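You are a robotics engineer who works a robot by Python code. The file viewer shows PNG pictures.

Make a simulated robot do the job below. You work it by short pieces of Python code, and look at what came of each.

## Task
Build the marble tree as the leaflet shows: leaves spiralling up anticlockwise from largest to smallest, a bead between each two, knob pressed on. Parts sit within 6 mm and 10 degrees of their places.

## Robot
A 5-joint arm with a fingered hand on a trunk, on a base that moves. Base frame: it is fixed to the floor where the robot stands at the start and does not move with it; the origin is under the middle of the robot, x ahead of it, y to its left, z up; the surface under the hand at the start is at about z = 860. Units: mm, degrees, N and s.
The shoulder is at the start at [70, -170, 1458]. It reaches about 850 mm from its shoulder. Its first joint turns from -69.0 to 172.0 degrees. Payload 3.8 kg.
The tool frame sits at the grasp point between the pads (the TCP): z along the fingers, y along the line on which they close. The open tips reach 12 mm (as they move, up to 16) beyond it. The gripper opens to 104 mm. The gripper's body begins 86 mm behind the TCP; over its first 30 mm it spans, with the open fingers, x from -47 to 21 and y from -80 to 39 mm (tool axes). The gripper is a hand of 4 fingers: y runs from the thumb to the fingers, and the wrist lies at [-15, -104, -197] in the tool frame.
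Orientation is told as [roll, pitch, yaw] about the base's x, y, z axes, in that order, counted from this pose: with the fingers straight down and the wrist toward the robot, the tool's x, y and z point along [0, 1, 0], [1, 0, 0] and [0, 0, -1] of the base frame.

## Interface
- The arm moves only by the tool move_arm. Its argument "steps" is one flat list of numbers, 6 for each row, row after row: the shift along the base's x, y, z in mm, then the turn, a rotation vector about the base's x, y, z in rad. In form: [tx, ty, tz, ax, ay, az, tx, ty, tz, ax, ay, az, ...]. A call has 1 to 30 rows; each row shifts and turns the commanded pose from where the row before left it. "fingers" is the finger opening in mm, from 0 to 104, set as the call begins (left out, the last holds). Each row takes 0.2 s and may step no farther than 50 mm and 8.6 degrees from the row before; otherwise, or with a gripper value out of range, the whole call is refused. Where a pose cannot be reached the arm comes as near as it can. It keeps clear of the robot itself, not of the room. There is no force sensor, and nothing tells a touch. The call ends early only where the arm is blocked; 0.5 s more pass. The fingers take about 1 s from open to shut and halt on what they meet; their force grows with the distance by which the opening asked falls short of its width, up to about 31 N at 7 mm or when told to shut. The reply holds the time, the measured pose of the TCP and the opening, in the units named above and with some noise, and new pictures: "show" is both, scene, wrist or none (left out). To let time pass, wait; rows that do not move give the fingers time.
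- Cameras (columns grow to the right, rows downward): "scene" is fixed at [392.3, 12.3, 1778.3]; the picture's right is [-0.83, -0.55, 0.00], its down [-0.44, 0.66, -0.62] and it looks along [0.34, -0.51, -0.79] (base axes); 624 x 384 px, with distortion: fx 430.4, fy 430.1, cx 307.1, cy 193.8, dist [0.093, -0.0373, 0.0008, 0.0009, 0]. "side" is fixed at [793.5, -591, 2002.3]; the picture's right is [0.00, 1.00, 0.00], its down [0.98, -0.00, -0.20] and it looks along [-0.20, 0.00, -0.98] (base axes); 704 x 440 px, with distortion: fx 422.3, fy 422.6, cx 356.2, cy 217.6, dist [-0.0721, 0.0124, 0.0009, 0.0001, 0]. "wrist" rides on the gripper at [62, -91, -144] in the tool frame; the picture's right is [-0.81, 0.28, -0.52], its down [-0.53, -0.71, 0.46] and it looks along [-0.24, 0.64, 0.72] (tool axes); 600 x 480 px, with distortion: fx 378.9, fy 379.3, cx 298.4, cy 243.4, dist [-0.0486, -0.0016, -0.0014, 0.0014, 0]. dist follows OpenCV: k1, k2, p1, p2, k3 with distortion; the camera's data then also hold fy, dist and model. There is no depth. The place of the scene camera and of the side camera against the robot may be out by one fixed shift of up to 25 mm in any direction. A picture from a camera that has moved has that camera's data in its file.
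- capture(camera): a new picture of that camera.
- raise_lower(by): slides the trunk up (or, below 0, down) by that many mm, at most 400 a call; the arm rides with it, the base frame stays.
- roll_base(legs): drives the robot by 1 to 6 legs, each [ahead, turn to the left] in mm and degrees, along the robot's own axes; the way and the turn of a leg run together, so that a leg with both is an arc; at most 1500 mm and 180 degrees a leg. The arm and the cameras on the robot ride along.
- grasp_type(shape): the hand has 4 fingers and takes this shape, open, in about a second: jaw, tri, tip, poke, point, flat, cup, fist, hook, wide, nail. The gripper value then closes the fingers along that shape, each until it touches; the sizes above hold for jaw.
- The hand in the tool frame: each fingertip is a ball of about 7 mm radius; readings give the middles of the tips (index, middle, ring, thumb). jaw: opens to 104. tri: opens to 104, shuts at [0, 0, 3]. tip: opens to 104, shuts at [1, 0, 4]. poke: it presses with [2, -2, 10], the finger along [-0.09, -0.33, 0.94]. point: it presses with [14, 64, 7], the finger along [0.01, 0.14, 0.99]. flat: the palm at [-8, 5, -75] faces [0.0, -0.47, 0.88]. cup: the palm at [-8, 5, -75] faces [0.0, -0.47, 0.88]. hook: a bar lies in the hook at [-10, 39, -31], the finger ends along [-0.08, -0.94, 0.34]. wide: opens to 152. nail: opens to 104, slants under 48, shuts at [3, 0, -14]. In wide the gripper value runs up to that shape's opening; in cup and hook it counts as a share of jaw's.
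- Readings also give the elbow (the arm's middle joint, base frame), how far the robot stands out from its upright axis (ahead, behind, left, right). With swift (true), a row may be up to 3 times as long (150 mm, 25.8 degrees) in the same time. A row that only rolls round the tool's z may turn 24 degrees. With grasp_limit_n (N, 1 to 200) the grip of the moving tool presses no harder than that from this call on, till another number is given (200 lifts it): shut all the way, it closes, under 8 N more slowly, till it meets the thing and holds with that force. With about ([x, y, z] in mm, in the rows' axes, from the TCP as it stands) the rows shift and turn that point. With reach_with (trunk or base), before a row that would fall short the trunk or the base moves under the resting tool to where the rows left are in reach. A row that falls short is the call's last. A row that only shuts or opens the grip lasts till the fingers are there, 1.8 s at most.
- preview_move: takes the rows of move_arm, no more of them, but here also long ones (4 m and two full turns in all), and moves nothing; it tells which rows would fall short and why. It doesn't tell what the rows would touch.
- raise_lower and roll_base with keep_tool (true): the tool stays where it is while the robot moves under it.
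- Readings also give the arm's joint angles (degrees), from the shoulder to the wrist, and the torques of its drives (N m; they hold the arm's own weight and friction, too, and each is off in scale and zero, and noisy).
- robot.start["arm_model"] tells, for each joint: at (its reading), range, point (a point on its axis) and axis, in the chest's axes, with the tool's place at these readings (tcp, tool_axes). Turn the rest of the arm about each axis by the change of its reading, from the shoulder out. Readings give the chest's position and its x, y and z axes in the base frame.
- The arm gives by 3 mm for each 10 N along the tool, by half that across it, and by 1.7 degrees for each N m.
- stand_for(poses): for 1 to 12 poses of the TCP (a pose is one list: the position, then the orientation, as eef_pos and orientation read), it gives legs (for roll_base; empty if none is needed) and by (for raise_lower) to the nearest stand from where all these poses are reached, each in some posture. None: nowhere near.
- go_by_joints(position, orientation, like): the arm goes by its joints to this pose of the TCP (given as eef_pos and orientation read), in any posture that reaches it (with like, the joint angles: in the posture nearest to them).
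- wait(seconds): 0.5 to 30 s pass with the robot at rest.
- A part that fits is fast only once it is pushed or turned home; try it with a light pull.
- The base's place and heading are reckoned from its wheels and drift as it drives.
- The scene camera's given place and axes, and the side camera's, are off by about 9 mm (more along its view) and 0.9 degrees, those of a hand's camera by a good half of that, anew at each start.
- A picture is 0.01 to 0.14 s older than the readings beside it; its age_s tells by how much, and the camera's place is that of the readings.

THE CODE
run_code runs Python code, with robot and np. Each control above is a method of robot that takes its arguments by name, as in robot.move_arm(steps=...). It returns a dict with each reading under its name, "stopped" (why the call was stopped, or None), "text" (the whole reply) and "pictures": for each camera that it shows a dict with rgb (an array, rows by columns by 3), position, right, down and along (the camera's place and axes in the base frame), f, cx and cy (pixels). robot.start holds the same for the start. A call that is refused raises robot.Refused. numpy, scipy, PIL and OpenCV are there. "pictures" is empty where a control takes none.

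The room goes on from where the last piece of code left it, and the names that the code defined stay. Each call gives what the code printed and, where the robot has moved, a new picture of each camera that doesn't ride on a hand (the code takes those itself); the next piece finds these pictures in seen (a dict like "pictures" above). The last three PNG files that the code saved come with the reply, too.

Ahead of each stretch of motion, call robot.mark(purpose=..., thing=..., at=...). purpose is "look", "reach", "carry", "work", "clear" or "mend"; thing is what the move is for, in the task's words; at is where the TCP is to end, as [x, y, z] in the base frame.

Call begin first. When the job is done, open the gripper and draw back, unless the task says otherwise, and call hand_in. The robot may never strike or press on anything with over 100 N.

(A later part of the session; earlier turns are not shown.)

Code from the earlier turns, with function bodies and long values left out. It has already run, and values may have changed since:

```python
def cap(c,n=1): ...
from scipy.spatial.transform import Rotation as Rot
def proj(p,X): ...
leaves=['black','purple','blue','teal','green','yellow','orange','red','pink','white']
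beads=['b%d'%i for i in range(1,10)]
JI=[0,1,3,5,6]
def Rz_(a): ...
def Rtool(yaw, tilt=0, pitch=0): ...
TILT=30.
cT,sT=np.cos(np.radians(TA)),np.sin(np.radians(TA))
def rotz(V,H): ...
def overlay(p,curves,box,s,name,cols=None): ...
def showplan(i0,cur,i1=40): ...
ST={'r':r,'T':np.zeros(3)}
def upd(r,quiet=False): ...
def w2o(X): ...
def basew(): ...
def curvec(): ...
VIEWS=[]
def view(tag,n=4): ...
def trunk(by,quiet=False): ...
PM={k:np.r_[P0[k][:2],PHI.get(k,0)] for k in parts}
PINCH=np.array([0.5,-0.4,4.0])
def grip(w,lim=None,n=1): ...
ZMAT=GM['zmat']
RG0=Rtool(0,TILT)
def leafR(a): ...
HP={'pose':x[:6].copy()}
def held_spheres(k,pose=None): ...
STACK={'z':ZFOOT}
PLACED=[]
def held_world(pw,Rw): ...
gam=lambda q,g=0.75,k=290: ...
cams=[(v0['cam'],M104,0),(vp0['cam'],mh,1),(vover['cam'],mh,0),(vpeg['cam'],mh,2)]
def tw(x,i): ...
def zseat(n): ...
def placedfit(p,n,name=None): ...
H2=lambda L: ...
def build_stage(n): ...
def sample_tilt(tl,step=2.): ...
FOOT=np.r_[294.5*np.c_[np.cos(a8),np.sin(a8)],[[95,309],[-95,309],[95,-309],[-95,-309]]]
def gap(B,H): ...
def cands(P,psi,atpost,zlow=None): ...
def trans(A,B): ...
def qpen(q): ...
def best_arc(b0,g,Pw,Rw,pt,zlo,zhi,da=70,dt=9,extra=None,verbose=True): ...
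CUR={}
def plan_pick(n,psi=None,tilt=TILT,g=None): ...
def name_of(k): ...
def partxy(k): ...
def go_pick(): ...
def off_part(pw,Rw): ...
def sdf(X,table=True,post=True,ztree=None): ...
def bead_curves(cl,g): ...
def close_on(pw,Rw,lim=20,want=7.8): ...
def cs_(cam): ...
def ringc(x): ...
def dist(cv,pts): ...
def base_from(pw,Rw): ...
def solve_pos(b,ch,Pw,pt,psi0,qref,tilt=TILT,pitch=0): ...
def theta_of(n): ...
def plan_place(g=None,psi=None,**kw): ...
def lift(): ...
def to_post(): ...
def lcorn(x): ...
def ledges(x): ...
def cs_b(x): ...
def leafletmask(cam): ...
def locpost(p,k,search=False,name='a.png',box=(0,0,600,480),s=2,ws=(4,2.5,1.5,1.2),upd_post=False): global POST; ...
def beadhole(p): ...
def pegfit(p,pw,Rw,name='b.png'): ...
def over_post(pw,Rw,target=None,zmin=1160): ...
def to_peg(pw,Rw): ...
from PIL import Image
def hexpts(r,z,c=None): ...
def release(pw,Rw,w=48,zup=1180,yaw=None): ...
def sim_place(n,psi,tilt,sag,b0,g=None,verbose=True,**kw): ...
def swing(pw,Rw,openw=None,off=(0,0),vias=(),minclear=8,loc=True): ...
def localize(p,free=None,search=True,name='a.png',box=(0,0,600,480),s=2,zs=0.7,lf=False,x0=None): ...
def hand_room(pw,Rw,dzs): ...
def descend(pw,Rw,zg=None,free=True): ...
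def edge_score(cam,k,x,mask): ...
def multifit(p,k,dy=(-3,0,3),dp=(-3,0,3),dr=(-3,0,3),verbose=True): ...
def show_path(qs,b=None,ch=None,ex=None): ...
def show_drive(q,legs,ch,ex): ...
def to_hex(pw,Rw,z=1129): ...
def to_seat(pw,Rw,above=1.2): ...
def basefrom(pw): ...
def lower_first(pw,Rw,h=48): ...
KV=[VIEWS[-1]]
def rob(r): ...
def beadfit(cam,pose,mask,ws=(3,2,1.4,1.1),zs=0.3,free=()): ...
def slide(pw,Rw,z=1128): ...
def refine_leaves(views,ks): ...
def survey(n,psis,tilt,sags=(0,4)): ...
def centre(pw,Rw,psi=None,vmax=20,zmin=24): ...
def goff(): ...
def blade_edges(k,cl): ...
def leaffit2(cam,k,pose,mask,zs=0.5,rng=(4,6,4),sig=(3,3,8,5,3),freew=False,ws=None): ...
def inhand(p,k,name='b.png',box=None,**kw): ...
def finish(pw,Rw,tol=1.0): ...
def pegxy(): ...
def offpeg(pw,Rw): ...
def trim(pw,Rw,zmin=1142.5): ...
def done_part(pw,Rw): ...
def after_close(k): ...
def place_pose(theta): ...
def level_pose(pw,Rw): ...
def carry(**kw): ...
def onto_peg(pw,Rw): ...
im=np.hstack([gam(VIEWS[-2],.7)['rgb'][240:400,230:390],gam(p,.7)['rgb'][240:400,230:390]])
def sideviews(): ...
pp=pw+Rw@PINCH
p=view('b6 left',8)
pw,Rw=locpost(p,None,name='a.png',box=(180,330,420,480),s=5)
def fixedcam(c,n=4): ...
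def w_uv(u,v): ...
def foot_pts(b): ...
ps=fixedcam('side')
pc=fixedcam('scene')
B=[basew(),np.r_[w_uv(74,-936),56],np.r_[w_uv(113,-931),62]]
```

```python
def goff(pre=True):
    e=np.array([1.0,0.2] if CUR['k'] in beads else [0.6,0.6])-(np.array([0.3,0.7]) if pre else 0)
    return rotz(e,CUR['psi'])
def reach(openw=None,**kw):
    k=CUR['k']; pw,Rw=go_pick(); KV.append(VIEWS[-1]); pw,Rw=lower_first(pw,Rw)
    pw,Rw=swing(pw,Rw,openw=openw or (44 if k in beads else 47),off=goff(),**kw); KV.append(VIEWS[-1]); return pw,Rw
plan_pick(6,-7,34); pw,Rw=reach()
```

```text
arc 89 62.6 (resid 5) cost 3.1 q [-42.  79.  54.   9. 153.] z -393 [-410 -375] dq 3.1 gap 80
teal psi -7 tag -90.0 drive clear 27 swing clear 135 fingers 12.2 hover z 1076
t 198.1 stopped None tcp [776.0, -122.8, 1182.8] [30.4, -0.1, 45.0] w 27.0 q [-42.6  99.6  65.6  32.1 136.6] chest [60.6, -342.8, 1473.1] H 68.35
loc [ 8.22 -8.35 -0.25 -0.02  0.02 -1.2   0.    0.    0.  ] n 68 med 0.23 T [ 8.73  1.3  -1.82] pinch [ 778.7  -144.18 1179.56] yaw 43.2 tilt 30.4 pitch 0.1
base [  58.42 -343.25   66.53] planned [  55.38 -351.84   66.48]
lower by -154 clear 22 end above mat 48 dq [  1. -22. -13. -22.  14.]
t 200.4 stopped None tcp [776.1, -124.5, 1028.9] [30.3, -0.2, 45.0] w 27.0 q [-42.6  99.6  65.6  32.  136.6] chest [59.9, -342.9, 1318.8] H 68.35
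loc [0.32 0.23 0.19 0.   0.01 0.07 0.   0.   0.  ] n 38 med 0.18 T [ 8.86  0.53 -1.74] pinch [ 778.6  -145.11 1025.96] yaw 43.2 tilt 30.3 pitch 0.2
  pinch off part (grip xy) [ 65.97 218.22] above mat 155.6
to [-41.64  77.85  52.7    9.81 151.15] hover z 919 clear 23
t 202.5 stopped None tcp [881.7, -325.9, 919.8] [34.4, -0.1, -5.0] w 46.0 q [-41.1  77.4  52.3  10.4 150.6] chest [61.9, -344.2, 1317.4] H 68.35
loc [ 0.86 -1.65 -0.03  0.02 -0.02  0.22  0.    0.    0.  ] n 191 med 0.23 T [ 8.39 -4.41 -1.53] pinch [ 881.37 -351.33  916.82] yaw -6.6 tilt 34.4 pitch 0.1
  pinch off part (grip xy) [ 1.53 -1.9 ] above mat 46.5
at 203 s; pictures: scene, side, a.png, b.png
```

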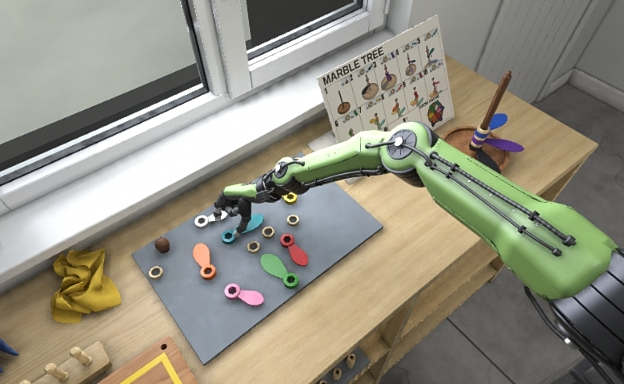

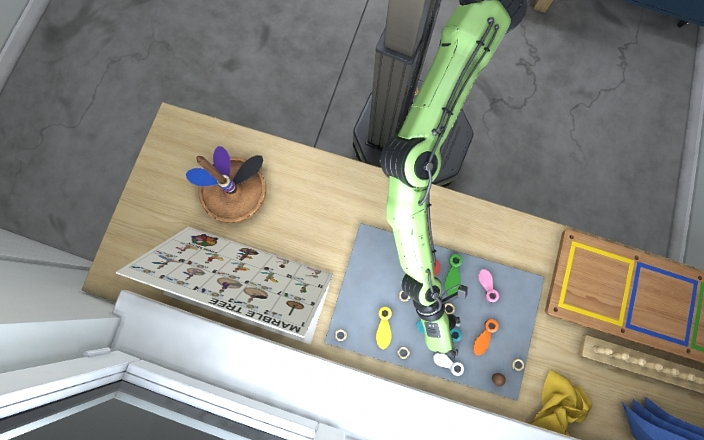

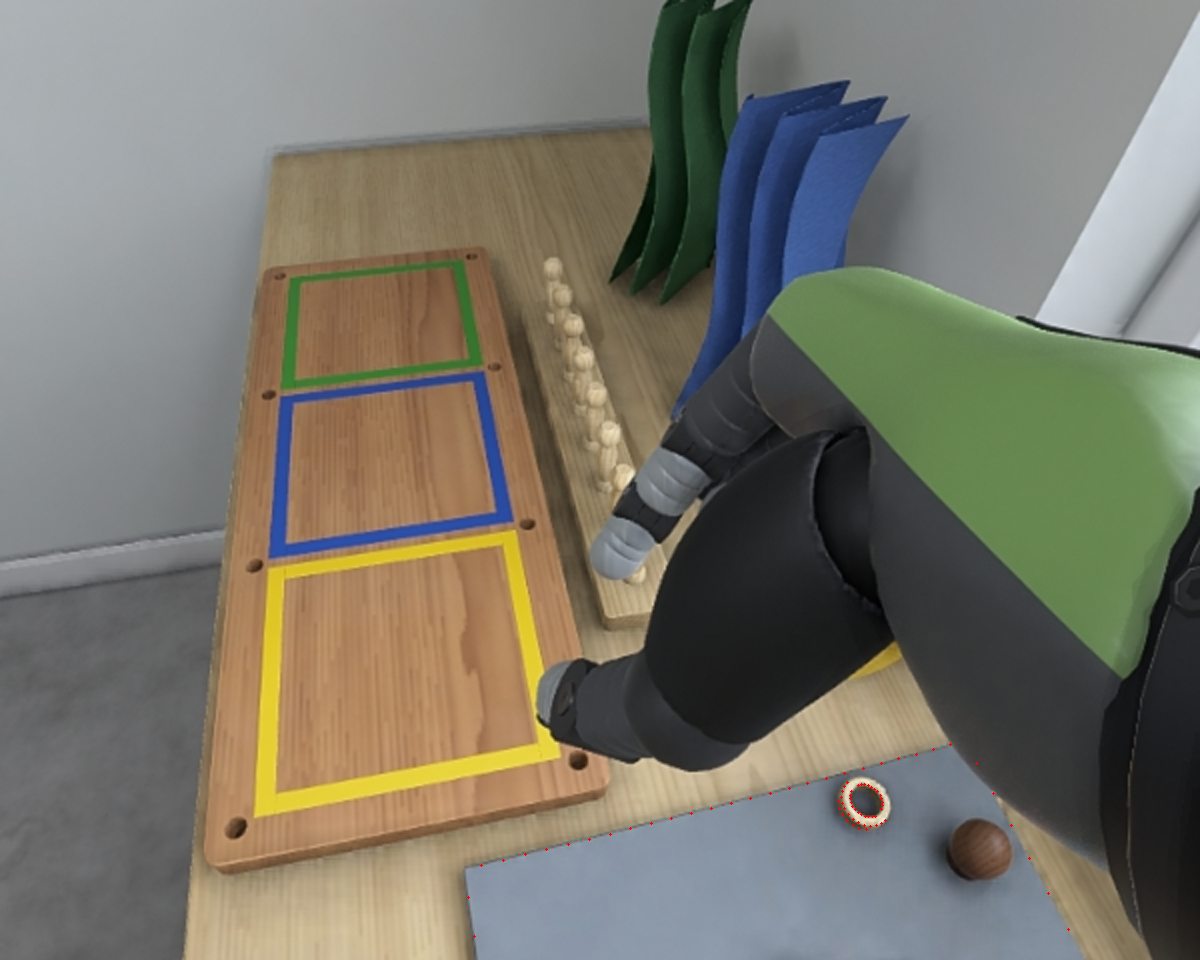

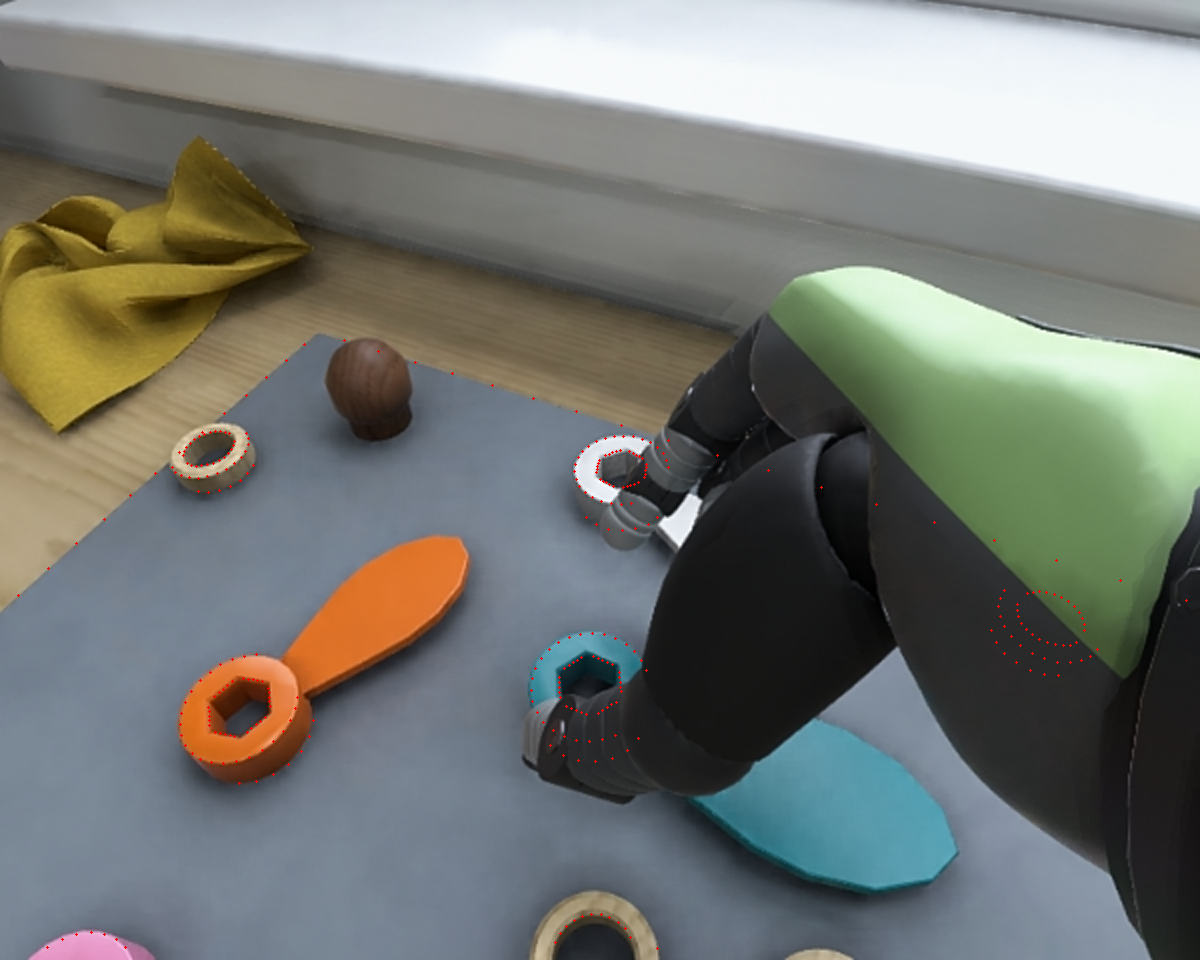

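```python
def go_down(pw,Rw,h,tol=1.2):
    k=CUR['k']; e=(pw+Rw@PINCH)[:2]-partxy(k)-goff(); e=rotz(e,-CUR['psi'])
    if abs(e[1])>tol or abs(e[0])>tol+0.8: pw,Rw=centre(pw,Rw)
    return descend(pw,Rw,ZMAT+h)
pw,Rw=go_down(pw,Rw,8.0)
```

```text
centre [-41.69  77.84  53.06   9.64 151.03] 916.2860297078371
t 203.1 stopped None tcp [880.3, -323.9, 920.4] [33.7, 0.2, -5.0] w 46.0 q [-42.1  78.1  53.4   9.2 151.2] chest [61.8, -344.0, 1317.4] H 68.35
loc [-0.97  0.3  -0.54  0.02 -0.05 -0.08  0.    0.    0.  ] n 192 med 0.25 T [ 7.94 -2.83 -1.61] pinch [ 879.41 -349.04  916.04] yaw -6.6 tilt 33.7 pitch -0.0
  pinch off part (grip xy) [-0.68  0.15] above mat 45.7
t 204.2 stopped None tcp [880.1, -323.3, 883.3] [33.6, 0.0, -5.0] w 46.0 q [-42.2  78.3  53.3   9.4 151.4] chest [59.3, -343.0, 1280.4] H 68.35
dtq [ 0.97 -0.87  0.15 -0.02 -0.06]
loc [ 1.69 -0.61 -0.48  0.01 -0.01  0.05  0.44  0.8   0.2 ] n 257 med 0.28 T [ 9.3  -4.26 -1.56] pinch [ 880.35 -349.05  879.58] yaw -6.5 tilt 33.6 pitch -0.0
  pinch off part (grip xy) [-0.08 -0.61] above mat 9.2
at 204 s; pictures: scene, side, a.png
```

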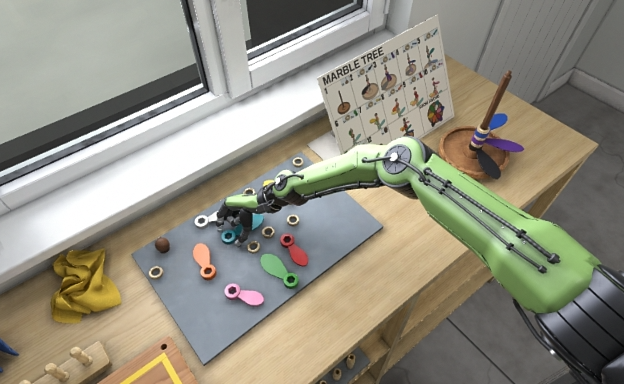

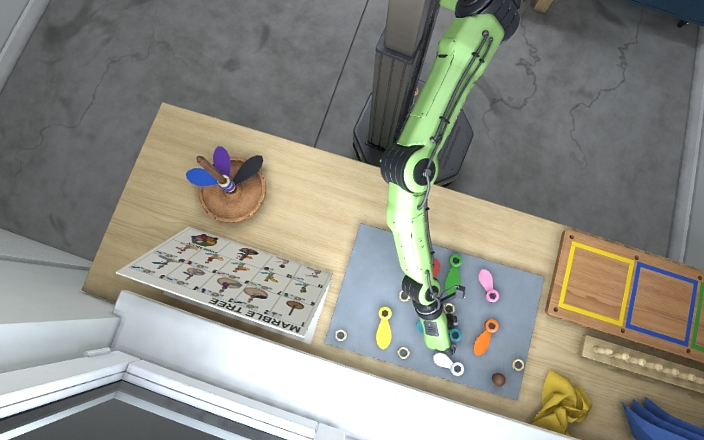

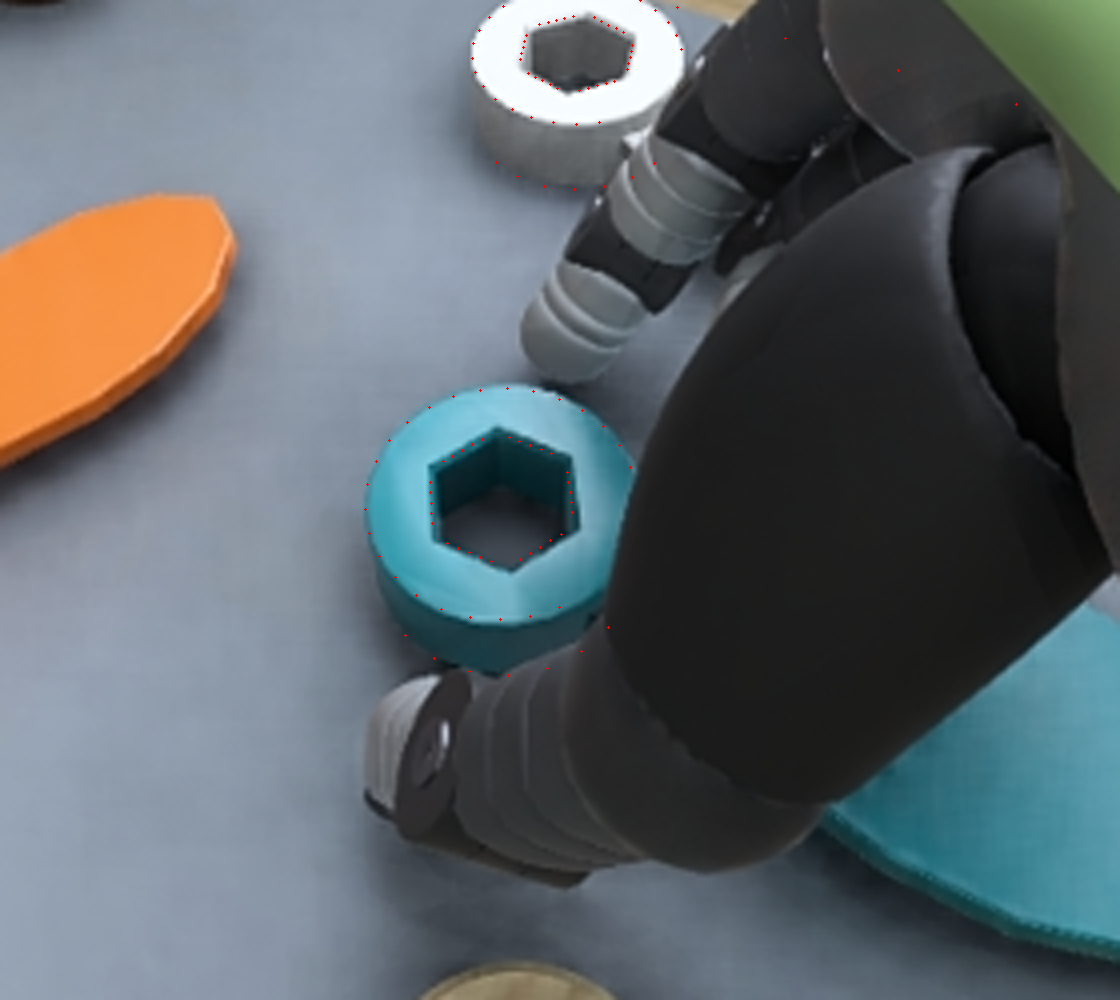

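```python
def settle(pw,Rw,h,want):
    k=CUR['k']; pp=pw+Rw@PINCH; d=np.r_[partxy(k)+rotz(np.array(want,float),CUR['psi'])-pp[:2],ZMAT+h-pp[2]]; d[:2]=rotz(d[:2],-ST['T'][2]); print('settle',d)
    assert np.linalg.norm(d)<4
    upd(robot.move_arm(steps=[*map(float,d),0,0,0]+[0]*6))
    p=view(k+' settled',8); pw,Rw=localize(p,k if k in PM else None,search=False,name=None,zs=0.5); off_part(pw,Rw); return pw,Rw
pw,Rw=settle(pw,Rw,7.8,(0.5,1.0))
e=off_part(pw,Rw); h=(pw+Rw@PINCH)[2]-ZMAT
if 6.5<h<8.8 and abs(e[1]-0.8)<1.5:
    grip(0,20); p=after_close('teal'); inhand(p,'teal',zs=0.3); plan_place()
```

```text
settle [ 0.72  1.55 -1.43]
t 204.9 stopped None tcp [880.2, -322.9, 882.9] [33.6, -0.1, -5.1] w 46.0 q [-42.   78.1  53.6   9.  151.2] chest [59.8, -343.0, 1280.4] H 68.35
loc [-0.56  0.2  -1.32  0.02  0.06  0.03 -0.43 -0.63  0.93] n 257 med 0.26 T [ 8.57 -4.49 -1.53] pinch [ 879.88 -348.01  878.14] yaw -6.6 tilt 33.6 pitch 0.0
  pinch off part (grip xy) [-0.31  1.05] above mat 7.8
  pinch off part (grip xy) [-0.31  1.05] above mat 7.8
t 206.6 stopped None tcp [880.1, -322.9, 883.0] [33.6, -0.1, -5.0] w 28.1 q [-42.   78.1  53.6   9.  151.2] chest [59.8, -343.0, 1280.4] H 68.35
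tips [2.5, 19.4, 3.9] [-1.0, -21.4, 2.2] tq [2.23, 13.45, 1.01, -1.46, 0.24, -0.03, 0.21]
loc [ 0.   -0.01 -1.22 -0.01  0.05 -0.02  0.    0.    0.  ] n 221 med 0.25 T [ 8.69 -4.19 -1.55] pinch [ 879.8  -348.02  878.29] yaw -6.6 tilt 33.6 pitch 0.0
expected [ -0.8   -1.07  -0.47 -98.24  -1.87   0.99]
in hand [ -0.76  -0.16  -0.46 -95.55  -1.34   3.65] med 0.16
arc -633 -6.9 (resid -3) cost 3.3 q [-48.  93.  40.  70. 120.] z -290 [-316 -257] dq 4.7 gap 88
place yaw 52.3 tilt 31.7 pitch -3.5 chest 1474 swing clear 138 lean 4 drive clear 18
clear at seat 16.0 chest low 1269
at 207 s; pictures: scene, side, b.png
```

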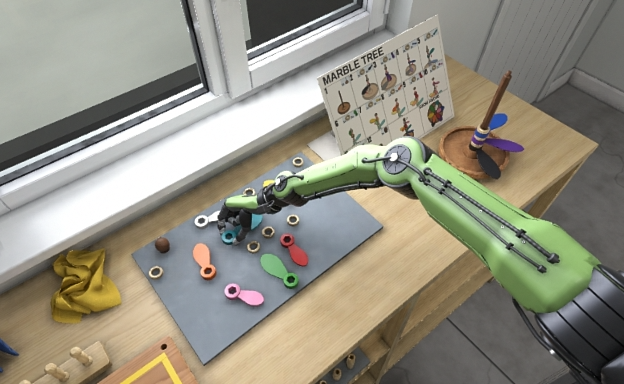

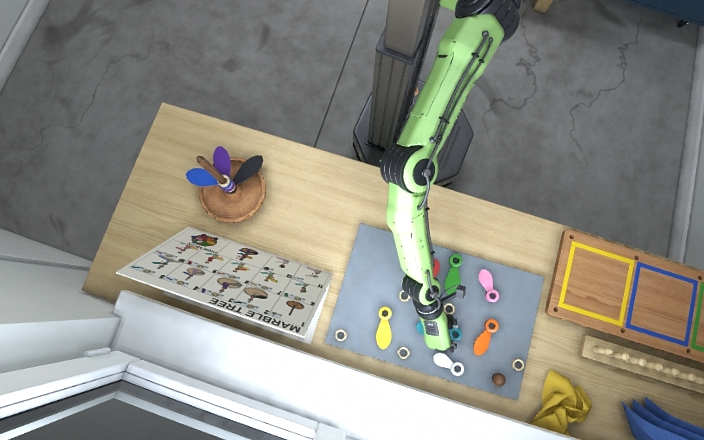

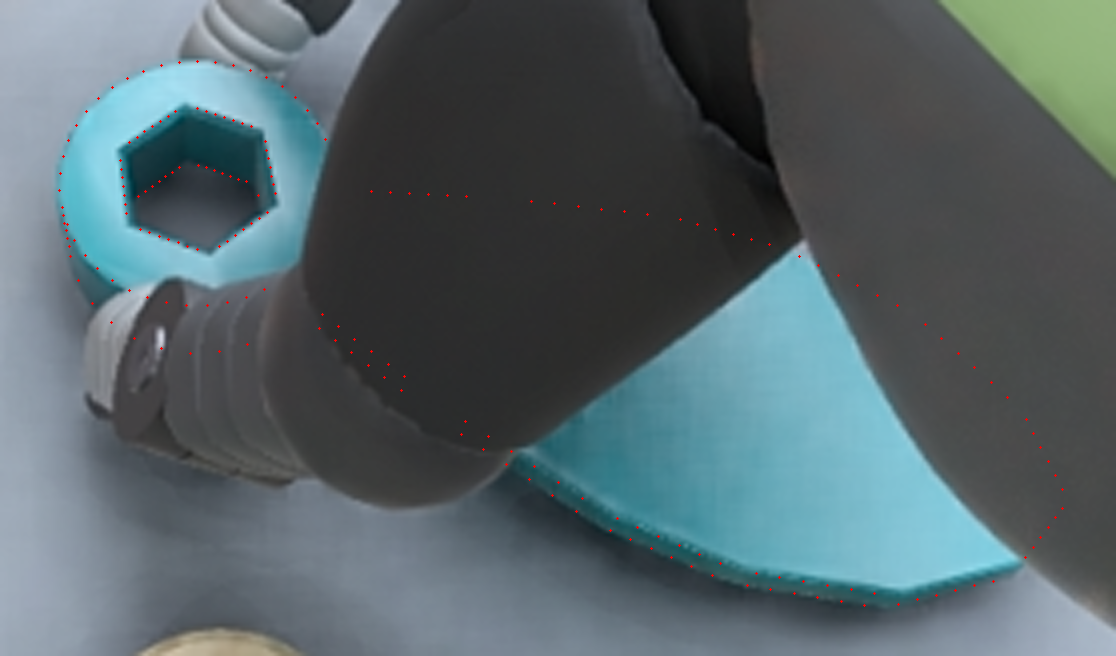

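```python
o=CUR['arc2']; show_drive(o[4],[o[1:3]],CUR['chest'],held_spheres('teal'))
pw,Rw=carry()
```

```text
[(214, 19), (219, 19), (218, 19), (191, 32), (157, 32), (138, 32), (139, 32), (145, 32), (152, 32), (131, 3), (79, 18), (35, 18), (18, 29)] gap [ 81.  86.  91.  97. 104. 111. 118. 126. 135. 144. 154. 165. 176.]
arc -633 -6.9 (resid -3) cost 3.3 q [-48.  93.  40.  70. 120.] z -290 [-316 -257] dq 4.7 gap 88
place yaw 52.3 tilt 31.7 pitch -3.5 chest 1474 swing clear 138 lean 4 drive clear 18
clear at seat 16.0 chest low 1269
t 209.3 stopped None tcp [880.8, -322.5, 1075.0] [33.7, 0.1, -4.9] w 27.8 q [-42.2  78.2  53.6   9.1 151.4] chest [60.6, -343.1, 1472.3] H 68.35
[2.3, 20.3, 4.2] [1.9, -22.3, 3.3]
in hand [ -1.02   1.58   0.56 -98.17   1.09   2.07] med 0.22
arc -633 -6.9 (resid -2) cost 3.3 q [-49.  93.  41.  69. 116.] z -293 [-319 -261] dq 4.6 gap 88
place yaw 54.9 tilt 29.2 pitch -2.2 chest 1477 swing clear 140 lean 3 drive clear 18
clear at seat 16.0 chest low 1272
arrive z 1179
t 212.0 stopped None tcp [777.5, -271.5, 1183.1] [29.1, 2.5, 63.3] w 27.9 q [-48.7  93.6  40.9  68.9 116.7] chest [60.1, -342.9, 1472.4] H 68.35
t 215.6 stopped None tcp [519.8, -921.6, 1184.1] [29.4, 2.2, 56.3] w 27.8 q [-48.5  93.5  40.8  69.  116.7] chest [-203.4, -905.5, 1473.9] H 61.38
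in hand [ -0.8    1.71   0.82 -98.49   0.2    1.07] med 0.21
locpost [-8.29 -6.71 -0.17 -0.04 -0.02 -0.37 -0.23 -0.1   0.21  0.22  0.05] n [38, 39, 599, 24] med 0.18 T [ 6.66 -7.63 -1.92]
  part: off post (grip xy) [2.26 3.13] z mid 1181.2 yaw,pitch,roll [-44.13  -0.78  -0.99] | hand yaw 54.3 tilt 29.3 pitch -2.2
base [-226.94 -905.82   59.46] planned [-223.79 -914.2    59.9 ]
at 216 s; pictures: scene, side, b.png, a.png
```

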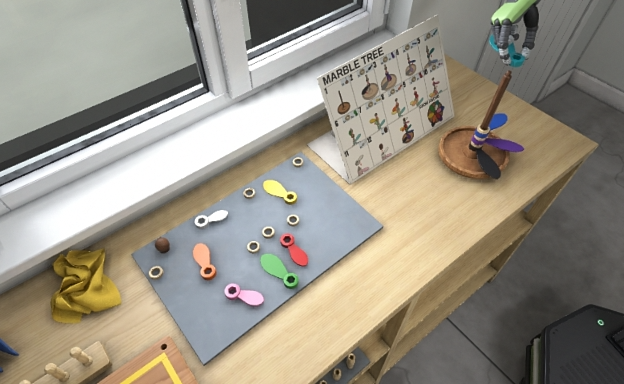

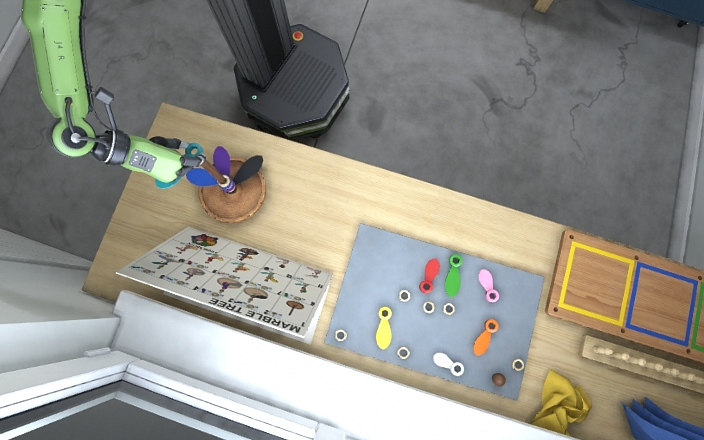

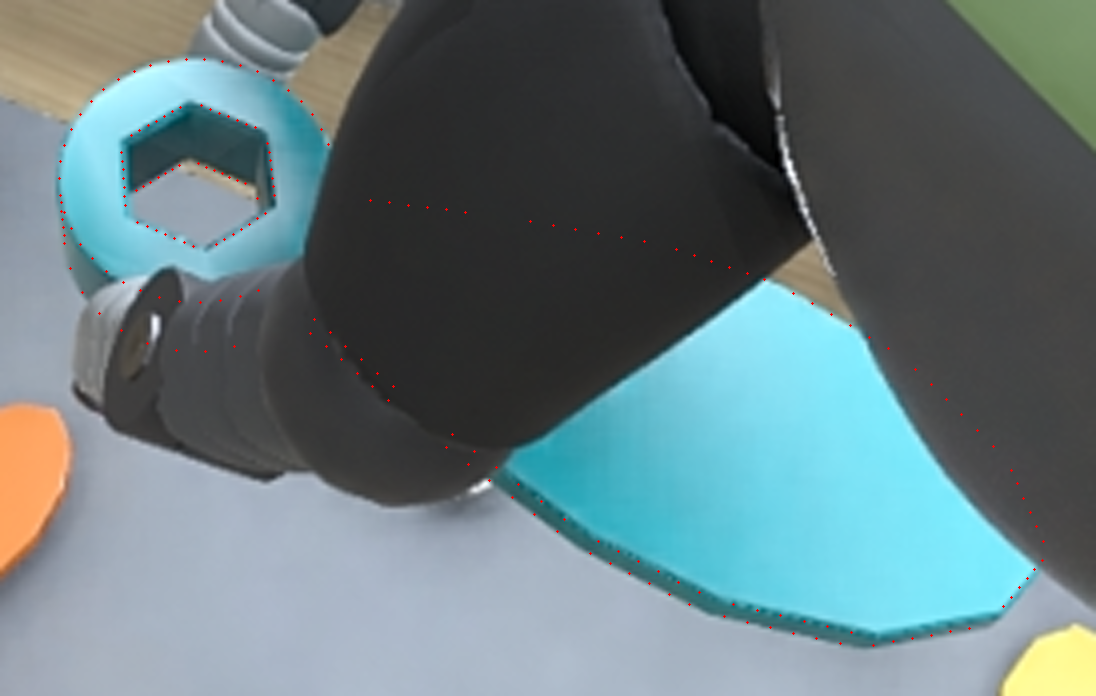

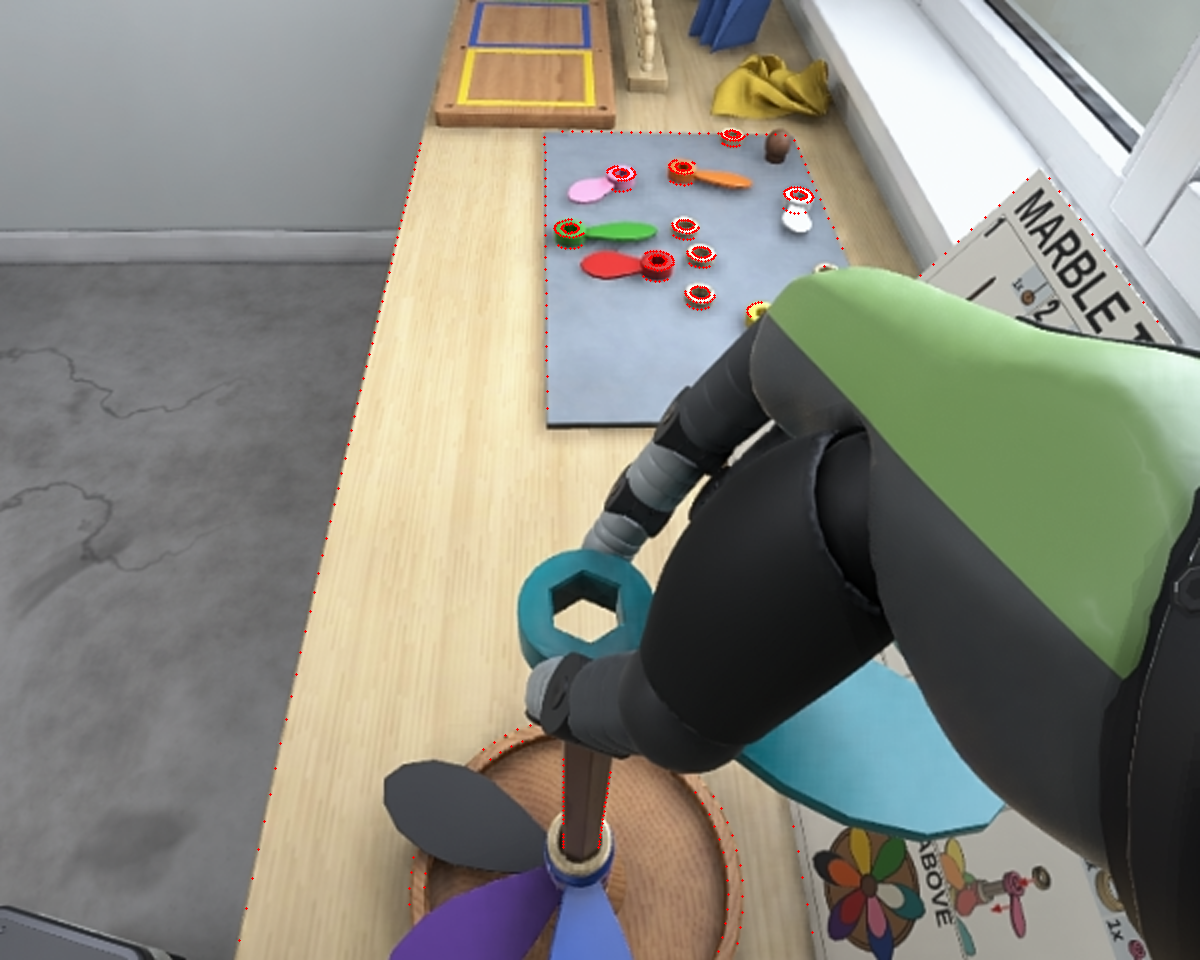

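```python
pw,Rw=onto_peg(pw,Rw); print(offpeg(pw,Rw), hand_room(pw,Rw,np.linspace(0,-172,5)))
```

```text
aim [-47.42  93.44  38.47  72.26 116.34] 1194.0086327342988
t 217.0 stopped None tcp [518.7, -926.5, 1196.0] [30.0, 1.1, 57.0] w 27.8 q [-47.5  93.5  38.6  72.1 116.3] chest [-204.3, -906.3, 1473.4] H 61.4
in hand [ -0.69   1.76   0.62 -98.23   0.82   1.01] med 0.24
locpost [ 1.22  0.44  0.54  0.03 -0.09  0.06  0.   -0.19 -0.1   0.11  0.05] n [37, 41, 585, 21] med 0.16 T [ 6.91 -7.51 -1.86]
  part: off post (grip xy) [-0.52  0.15] z mid 1193.9 yaw,pitch,roll [-43.02   0.48   0.03] | hand yaw 55.2 tilt 29.8 pitch -1.0
t 218.1 stopped None tcp [519.5, -926.5, 1152.5] [29.9, 1.1, 57.0] w 27.8 q [-47.4  93.5  38.5  72.  116.3] chest [-204.2, -905.1, 1428.7] H 61.4
in hand [ -0.89   1.64   1.   -98.36   0.45   0.86] med 0.27
locpost [ 0.23 -1.03  0.14 -0.01 -0.06  0.06  0.09 -0.42 -0.04  0.21  0.01] n [23, 38, 624, 26] med 0.17 T [ 6.01 -8.66 -1.8 ]
  part: off post (grip xy) [-0.18 -0.32] z mid 1150.2 yaw,pitch,roll [-43.17   0.04  -0.11] | hand yaw 55.2 tilt 29.7 pitch -1.0
  peg: n 25 part off peg (grip xy) [-0.37 -0.34]
[-0.32 -0.33] [201.9, 180.2, 158.4, 136.6, 114.9]
at 218 s; pictures: scene, side, b.png
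```

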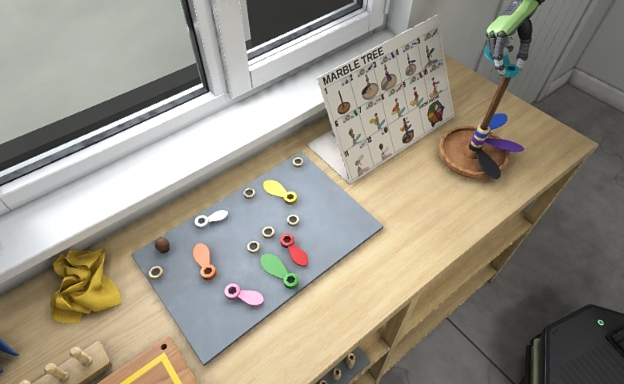

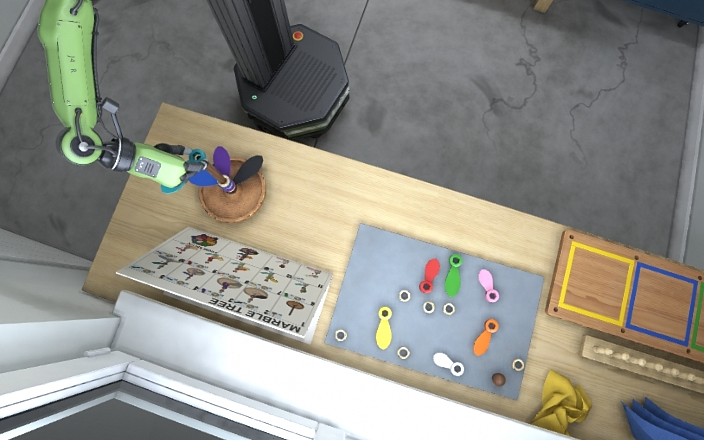

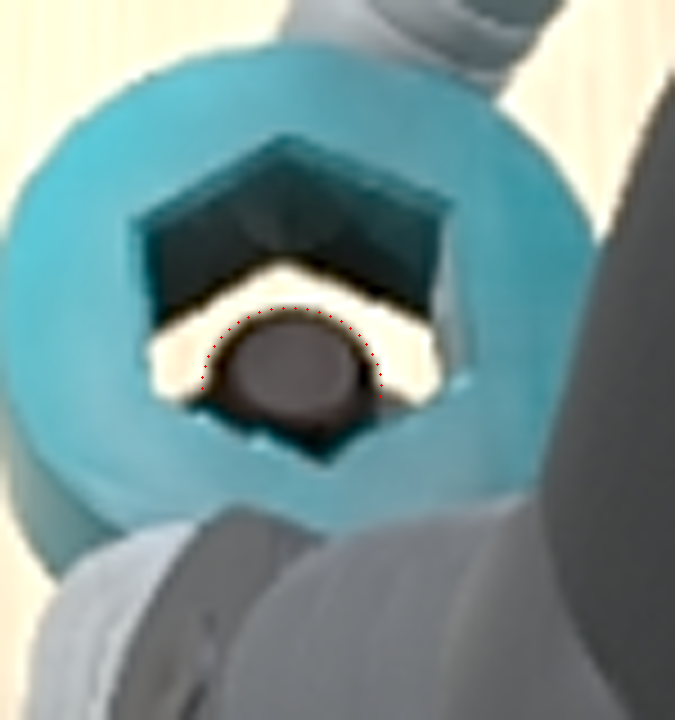

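```python
pw,Rw=finish(pw,Rw)
```

```text
t 219.1 stopped None tcp [519.4, -925.9, 1131.8] [29.6, 1.1, 56.8] w 27.6 q [-47.5  93.3  38.9  71.5 116.1] chest [-204.8, -905.8, 1410.5] H 61.4
in hand [ -1.05   1.33   1.4  -97.92   0.2   -0.17] med 0.21
  shift in hand [-0.16 -0.31  0.4   0.43 -0.26 -1.03]
locpost [-0.61 -0.36  0.22  0.04 -0.01 -0.   -0.05 -0.46 -0.1   0.23 -0.1 ] n [16, 36, 671, 25] med 0.15 T [ 5.51 -8.54 -1.8 ]
  part: off post (grip xy) [-0.7   0.14] z mid 1129.5 yaw,pitch,roll [-42.83  -0.3   -1.11] | hand yaw 55.1 tilt 29.6 pitch -1.0
  tq [ 3.77 11.84 -2.25  0.59  0.18]
t 221.2 stopped None tcp [519.2, -925.5, 983.0] [29.7, 0.9, 56.9] w 27.6 q [-47.5  93.4  38.9  71.6 116.2] chest [-205.4, -906.0, 1261.8] H 61.39
in hand [ -1.42   1.34   1.67 -97.45   0.83  -0.11] med 0.26
  shift in hand [-0.38  0.01  0.27  0.47  0.63  0.06] due mid 979.0
locpost [ 0.6  -0.74 -0.44 -0.03  0.01 -0.04  0.04 -0.69  0.14  0.32 -0.14] n [31, 26, 328, 21] med 0.17 T [ 6.68 -8.28 -1.84]
  part: off post (grip xy) [-0.8   0.01] z mid 980.7 yaw,pitch,roll [-42.34   0.39  -1.04] | hand yaw 55.1 tilt 29.7 pitch -1.0
  tq [ 3.79 11.97 -2.38  0.44  0.16]
at 221 s; pictures: scene, side, b.png, a.png
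```

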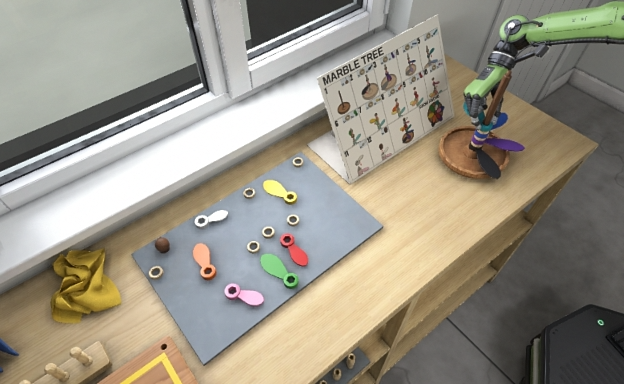

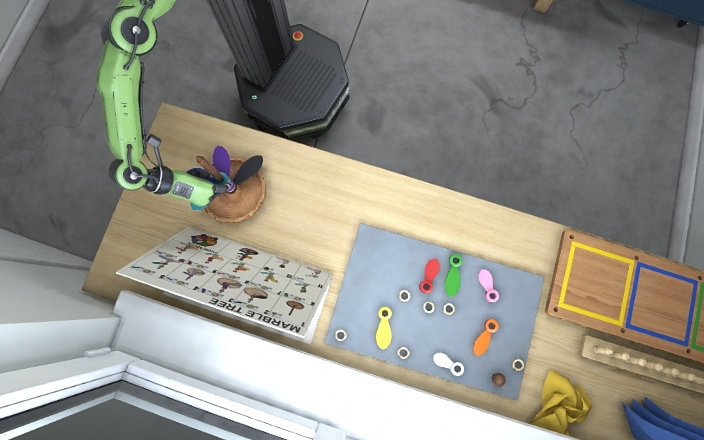

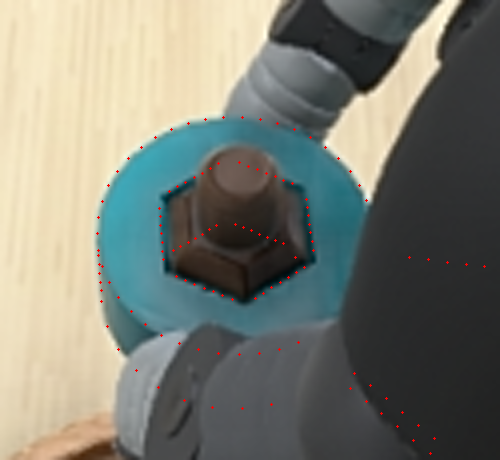

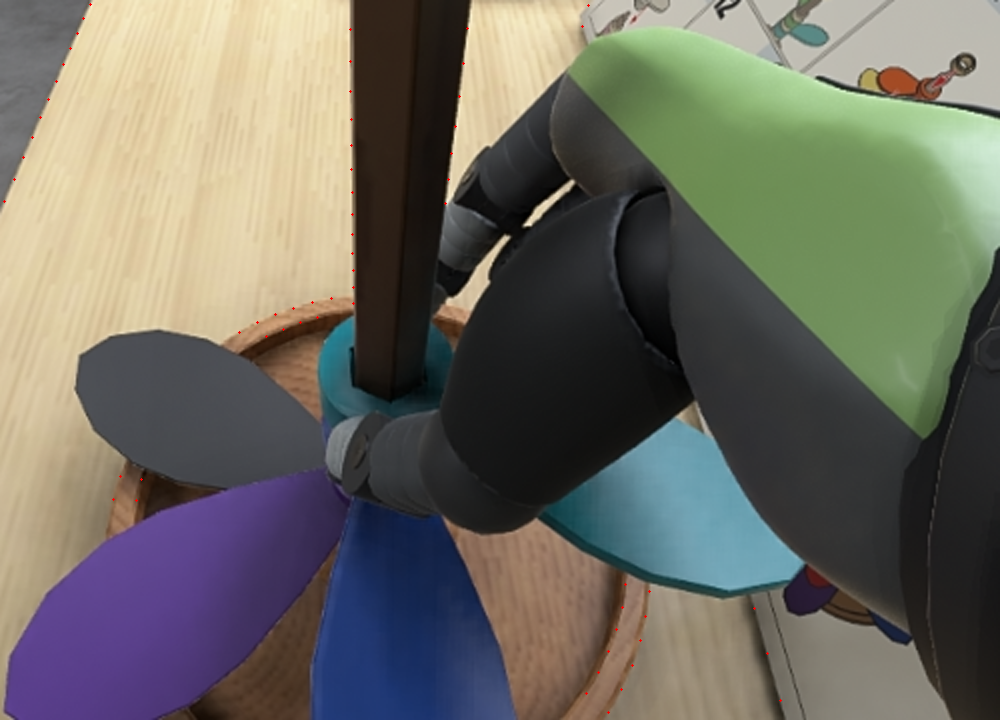

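```python
pw,Rw=done_part(pw,Rw)
Rtool0=Rtool
def Rtool(psi,tilt=TILT):
    pit=-1.2 if CUR['k'] in beads else 0.
    return Rz_(psi)@Rot.from_euler('y',pit,degrees=True).as_matrix()@Rz_(-psi)@Rtool0(psi,tilt)
def place_pose(theta):
    ps=HP['pose'].copy(); k=CUR['k']
    if k in beads:
        ex=np.array([1.2,0]); d=ps[4:]-ex; ps[3]=0; ps[4:]=ex+np.sign(d)*np.maximum(0,np.abs(d)-1.5)
    return Rz_(theta)@leafR(ps[3:]).T@RG0, PINCH+RG0.T@ps[:3]
plan_pick(7); R_=Rtool(0,30); print('tip heights',(R_@[0,19.5,4.2])[2],(R_@[0.3,-21.5,2.9])[2],(R_@PINCH)[2],'| open',(R_@[0.3,29,4.3])[2],(R_@[0.2,-31,3.1])[2])
```

```text
t 222.7 stopped None tcp [519.6, -926.1, 982.2] [29.7, 1.2, 56.9] w 47.4 q [-47.5  93.3  38.9  71.5 116.1] chest [-205.1, -905.9, 1261.8] H 61.4
tips [0.3, 31.2, 3.0] [1.0, -32.0, 3.0] tq [4.11, 12.31, 1.08, -2.8, 0.22, 0.38, 0.2]
in hand [ -0.64   1.45   2.06 -97.68   3.47  -0.28] med 0.24
  part: off post (grip xy) [-0.01  0.13] z mid 981.1 yaw,pitch,roll [-42.61   3.03  -1.22] | hand yaw 55.1 tilt 29.7 pitch -1.0
t 225.6 stopped None tcp [520.4, -925.7, 1181.7] [29.7, 1.2, 56.9] w 47.5 q [-47.6  93.3  38.8  71.6 116.1] chest [-203.8, -905.4, 1461.0] H 61.4
locpost [-0.87  0.54  0.56  0.07 -0.03  0.03  0.13 -0.1   0.19  0.03  0.11] n [10, 15, 585, 24] med 0.14 T [ 5.23 -7.86 -1.81]
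pinch [ 494.13 -949.06 1178.44]
placed teal z mid 980.5 (due 979.0) yaw 317.6 (due 316.7) pitch 3.5 roll -1.3 med 0.07
b4     pick  uvH [ 184. -342.   61.] ch 1212.0 q [-44.  90.  53.  46. 125.] psi 40.0 tag 0.0 rel [ 378. -633. -333.] arc [607.   1.  -1.]
b4     place uvH [ 179. -348.   -9.] ch 1288.0 q [-42. 105.  83.  16. 140.] psi -30.0 tag 0.0 rel [ 507. -489. -294.] arc [ -9. -70.  -1.]
green  pick  uvH [ 191. -334.   68.] ch 1362.0 q [-50.  70.  66.  37. 101.] psi 52.0 tag -130.0 rel [ 256. -544. -483.] arc [20. 77.  1.]
green  place uvH [  95. -868.   57.] ch 1298.0 q [-54.  95.  40.  85.  97.] psi 77.0 tag -130.0 rel [ 281. -598. -293.] arc [-543.  -11.   -2.]
b3     pick  uvH [ 197. -410.   64.] ch 1223.0 q [-44.  88.  50.  47. 124.] psi 40.0 tag 0.0 rel [ 359. -648. -344.] arc [469.   7.   2.]
b3     place uvH [ 196. -405.  -13.] ch 1308.0 q [-42. 112. 103.  -8. 152.] psi -40.0 tag 0.0 rel [ 525. -396. -289.] arc [  3. -77.   4.]
arc 607 1.0 (resid -1) cost 2.2 q [-44.  89.  53.  46. 124.] z -335 [-353 -313] dq 2.9 gap 51
b4 psi 40.0 tag 0.0 drive clear 23 swing clear 178 fingers 11.8 hover z 1126
tip heights -3.228131786703717 -2.811217788267285 -3.2217736774933723 | open -2.9657952423008176 -3.2333269053533553
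at 226 s; pictures: scene, side, a.png
```

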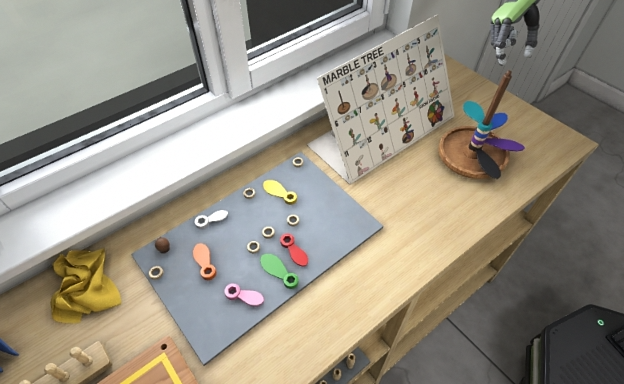

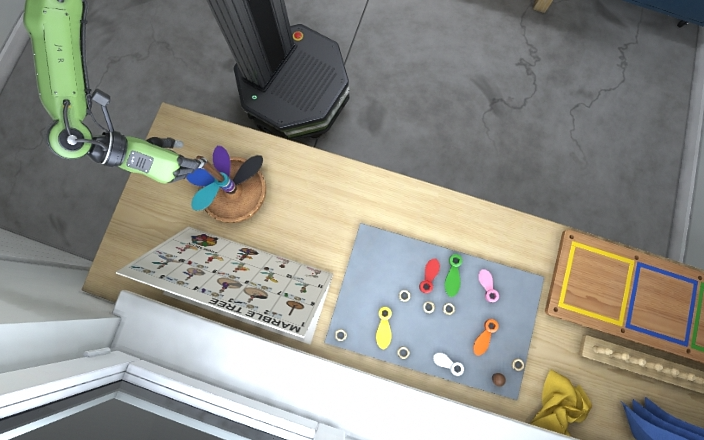

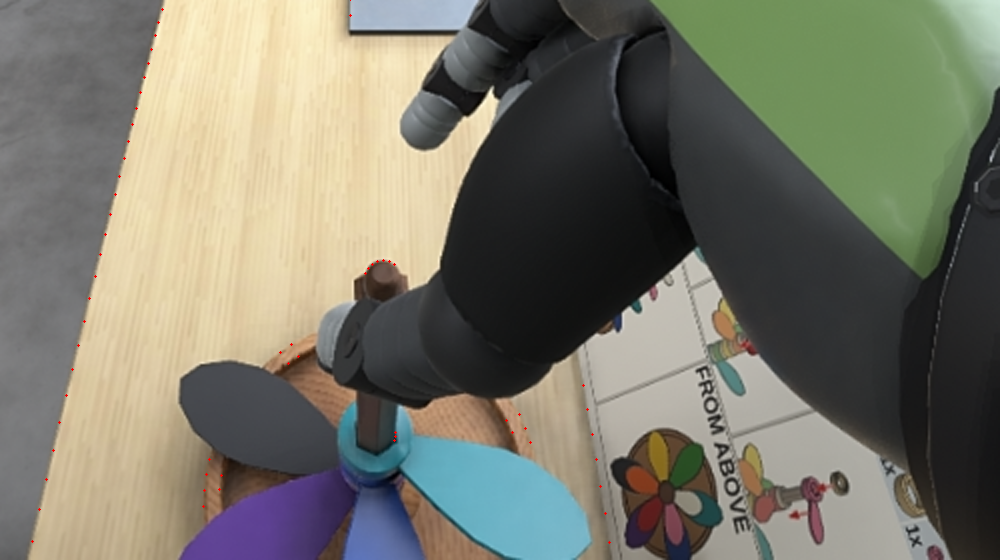

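```python
STACK['dz']=0.9
def to_seat(pw,Rw,above=0.9):
    n,k=CUR['n'],CUR['k']; c,R=held_world(pw,Rw); before=HP['pose'].copy(); zm=zseat(n)+(7 if k in leaves else 5.5)+STACK['dz']
    trunk(zm+above-c[2]); p=view(k+' seat',10); inhand(p,k,name=None,zs=0.8); print('  shift in hand',HP['pose']-before,'due mid',zm); pw,Rw=locpost(p,k,name='a.png',box=(100,120,600,480)); print('  tq',np.array(ST['r']['joint torques'])[JI]); return pw,Rw
pw,Rw=reach()
```

```text
t 229.2 stopped None tcp [805.3, -378.9, 1182.9] [29.8, 0.9, 58.1] w 47.5 q [-47.5  93.4  38.8  71.7 116.2] chest [81.8, -373.0, 1460.3] H 62.53
loc [ 7.59  2.84  0.2  -0.02  0.07 -0.31  0.    0.    0.  ] n 331 med 0.21 T [15.04 -0.68 -2.12] pinch [ 803.5  -407.25 1179.44] yaw 56.0 tilt 29.8 pitch -1.0
base [  82.96 -376.45   60.4 ] planned [  75.63 -380.11   60.6 ]
lower by -197 clear 21 end above mat 48 dq [  4.  -5.  16. -27.   6.]
t 231.9 stopped None tcp [804.4, -377.1, 986.1] [29.6, 1.0, 58.0] w 47.5 q [-47.6  93.2  39.1  71.3 116. ] chest [81.6, -371.7, 1268.0] H 62.5
loc [-0.69  0.74 -0.18  0.   -0.03  0.02  0.    0.    0.  ] n 387 med 0.25 T [14.2  -0.24 -2.1 ] pinch [ 802.7  -405.8   983.06] yaw 55.9 tilt 29.6 pitch -1.0
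  pinch off part (grip xy) [-42.22 -15.93] above mat 112.7
to [-43.77  88.01  53.94  45.24 122.3 ] hover z 924 clear 27
t 233.4 stopped None tcp [815.1, -333.8, 925.9] [30.0, -1.3, 42.1] w 43.5 q [-43.8  88.1  53.9  45.3 122.3] chest [82.3, -370.4, 1267.1] H 62.5
loc [-0.33  0.53 -0.6  -0.07  0.07  0.13  0.    0.    0.  ] n 312 med 0.3 T [13.03 -1.56 -1.97] pinch [ 814.73 -361.71  921.86] yaw 40.2 tilt 29.9 pitch 1.1
  pinch off part (grip xy) [ 1.33 -0.87] above mat 51.5
at 233 s; pictures: scene, side, a.png, b.png
```

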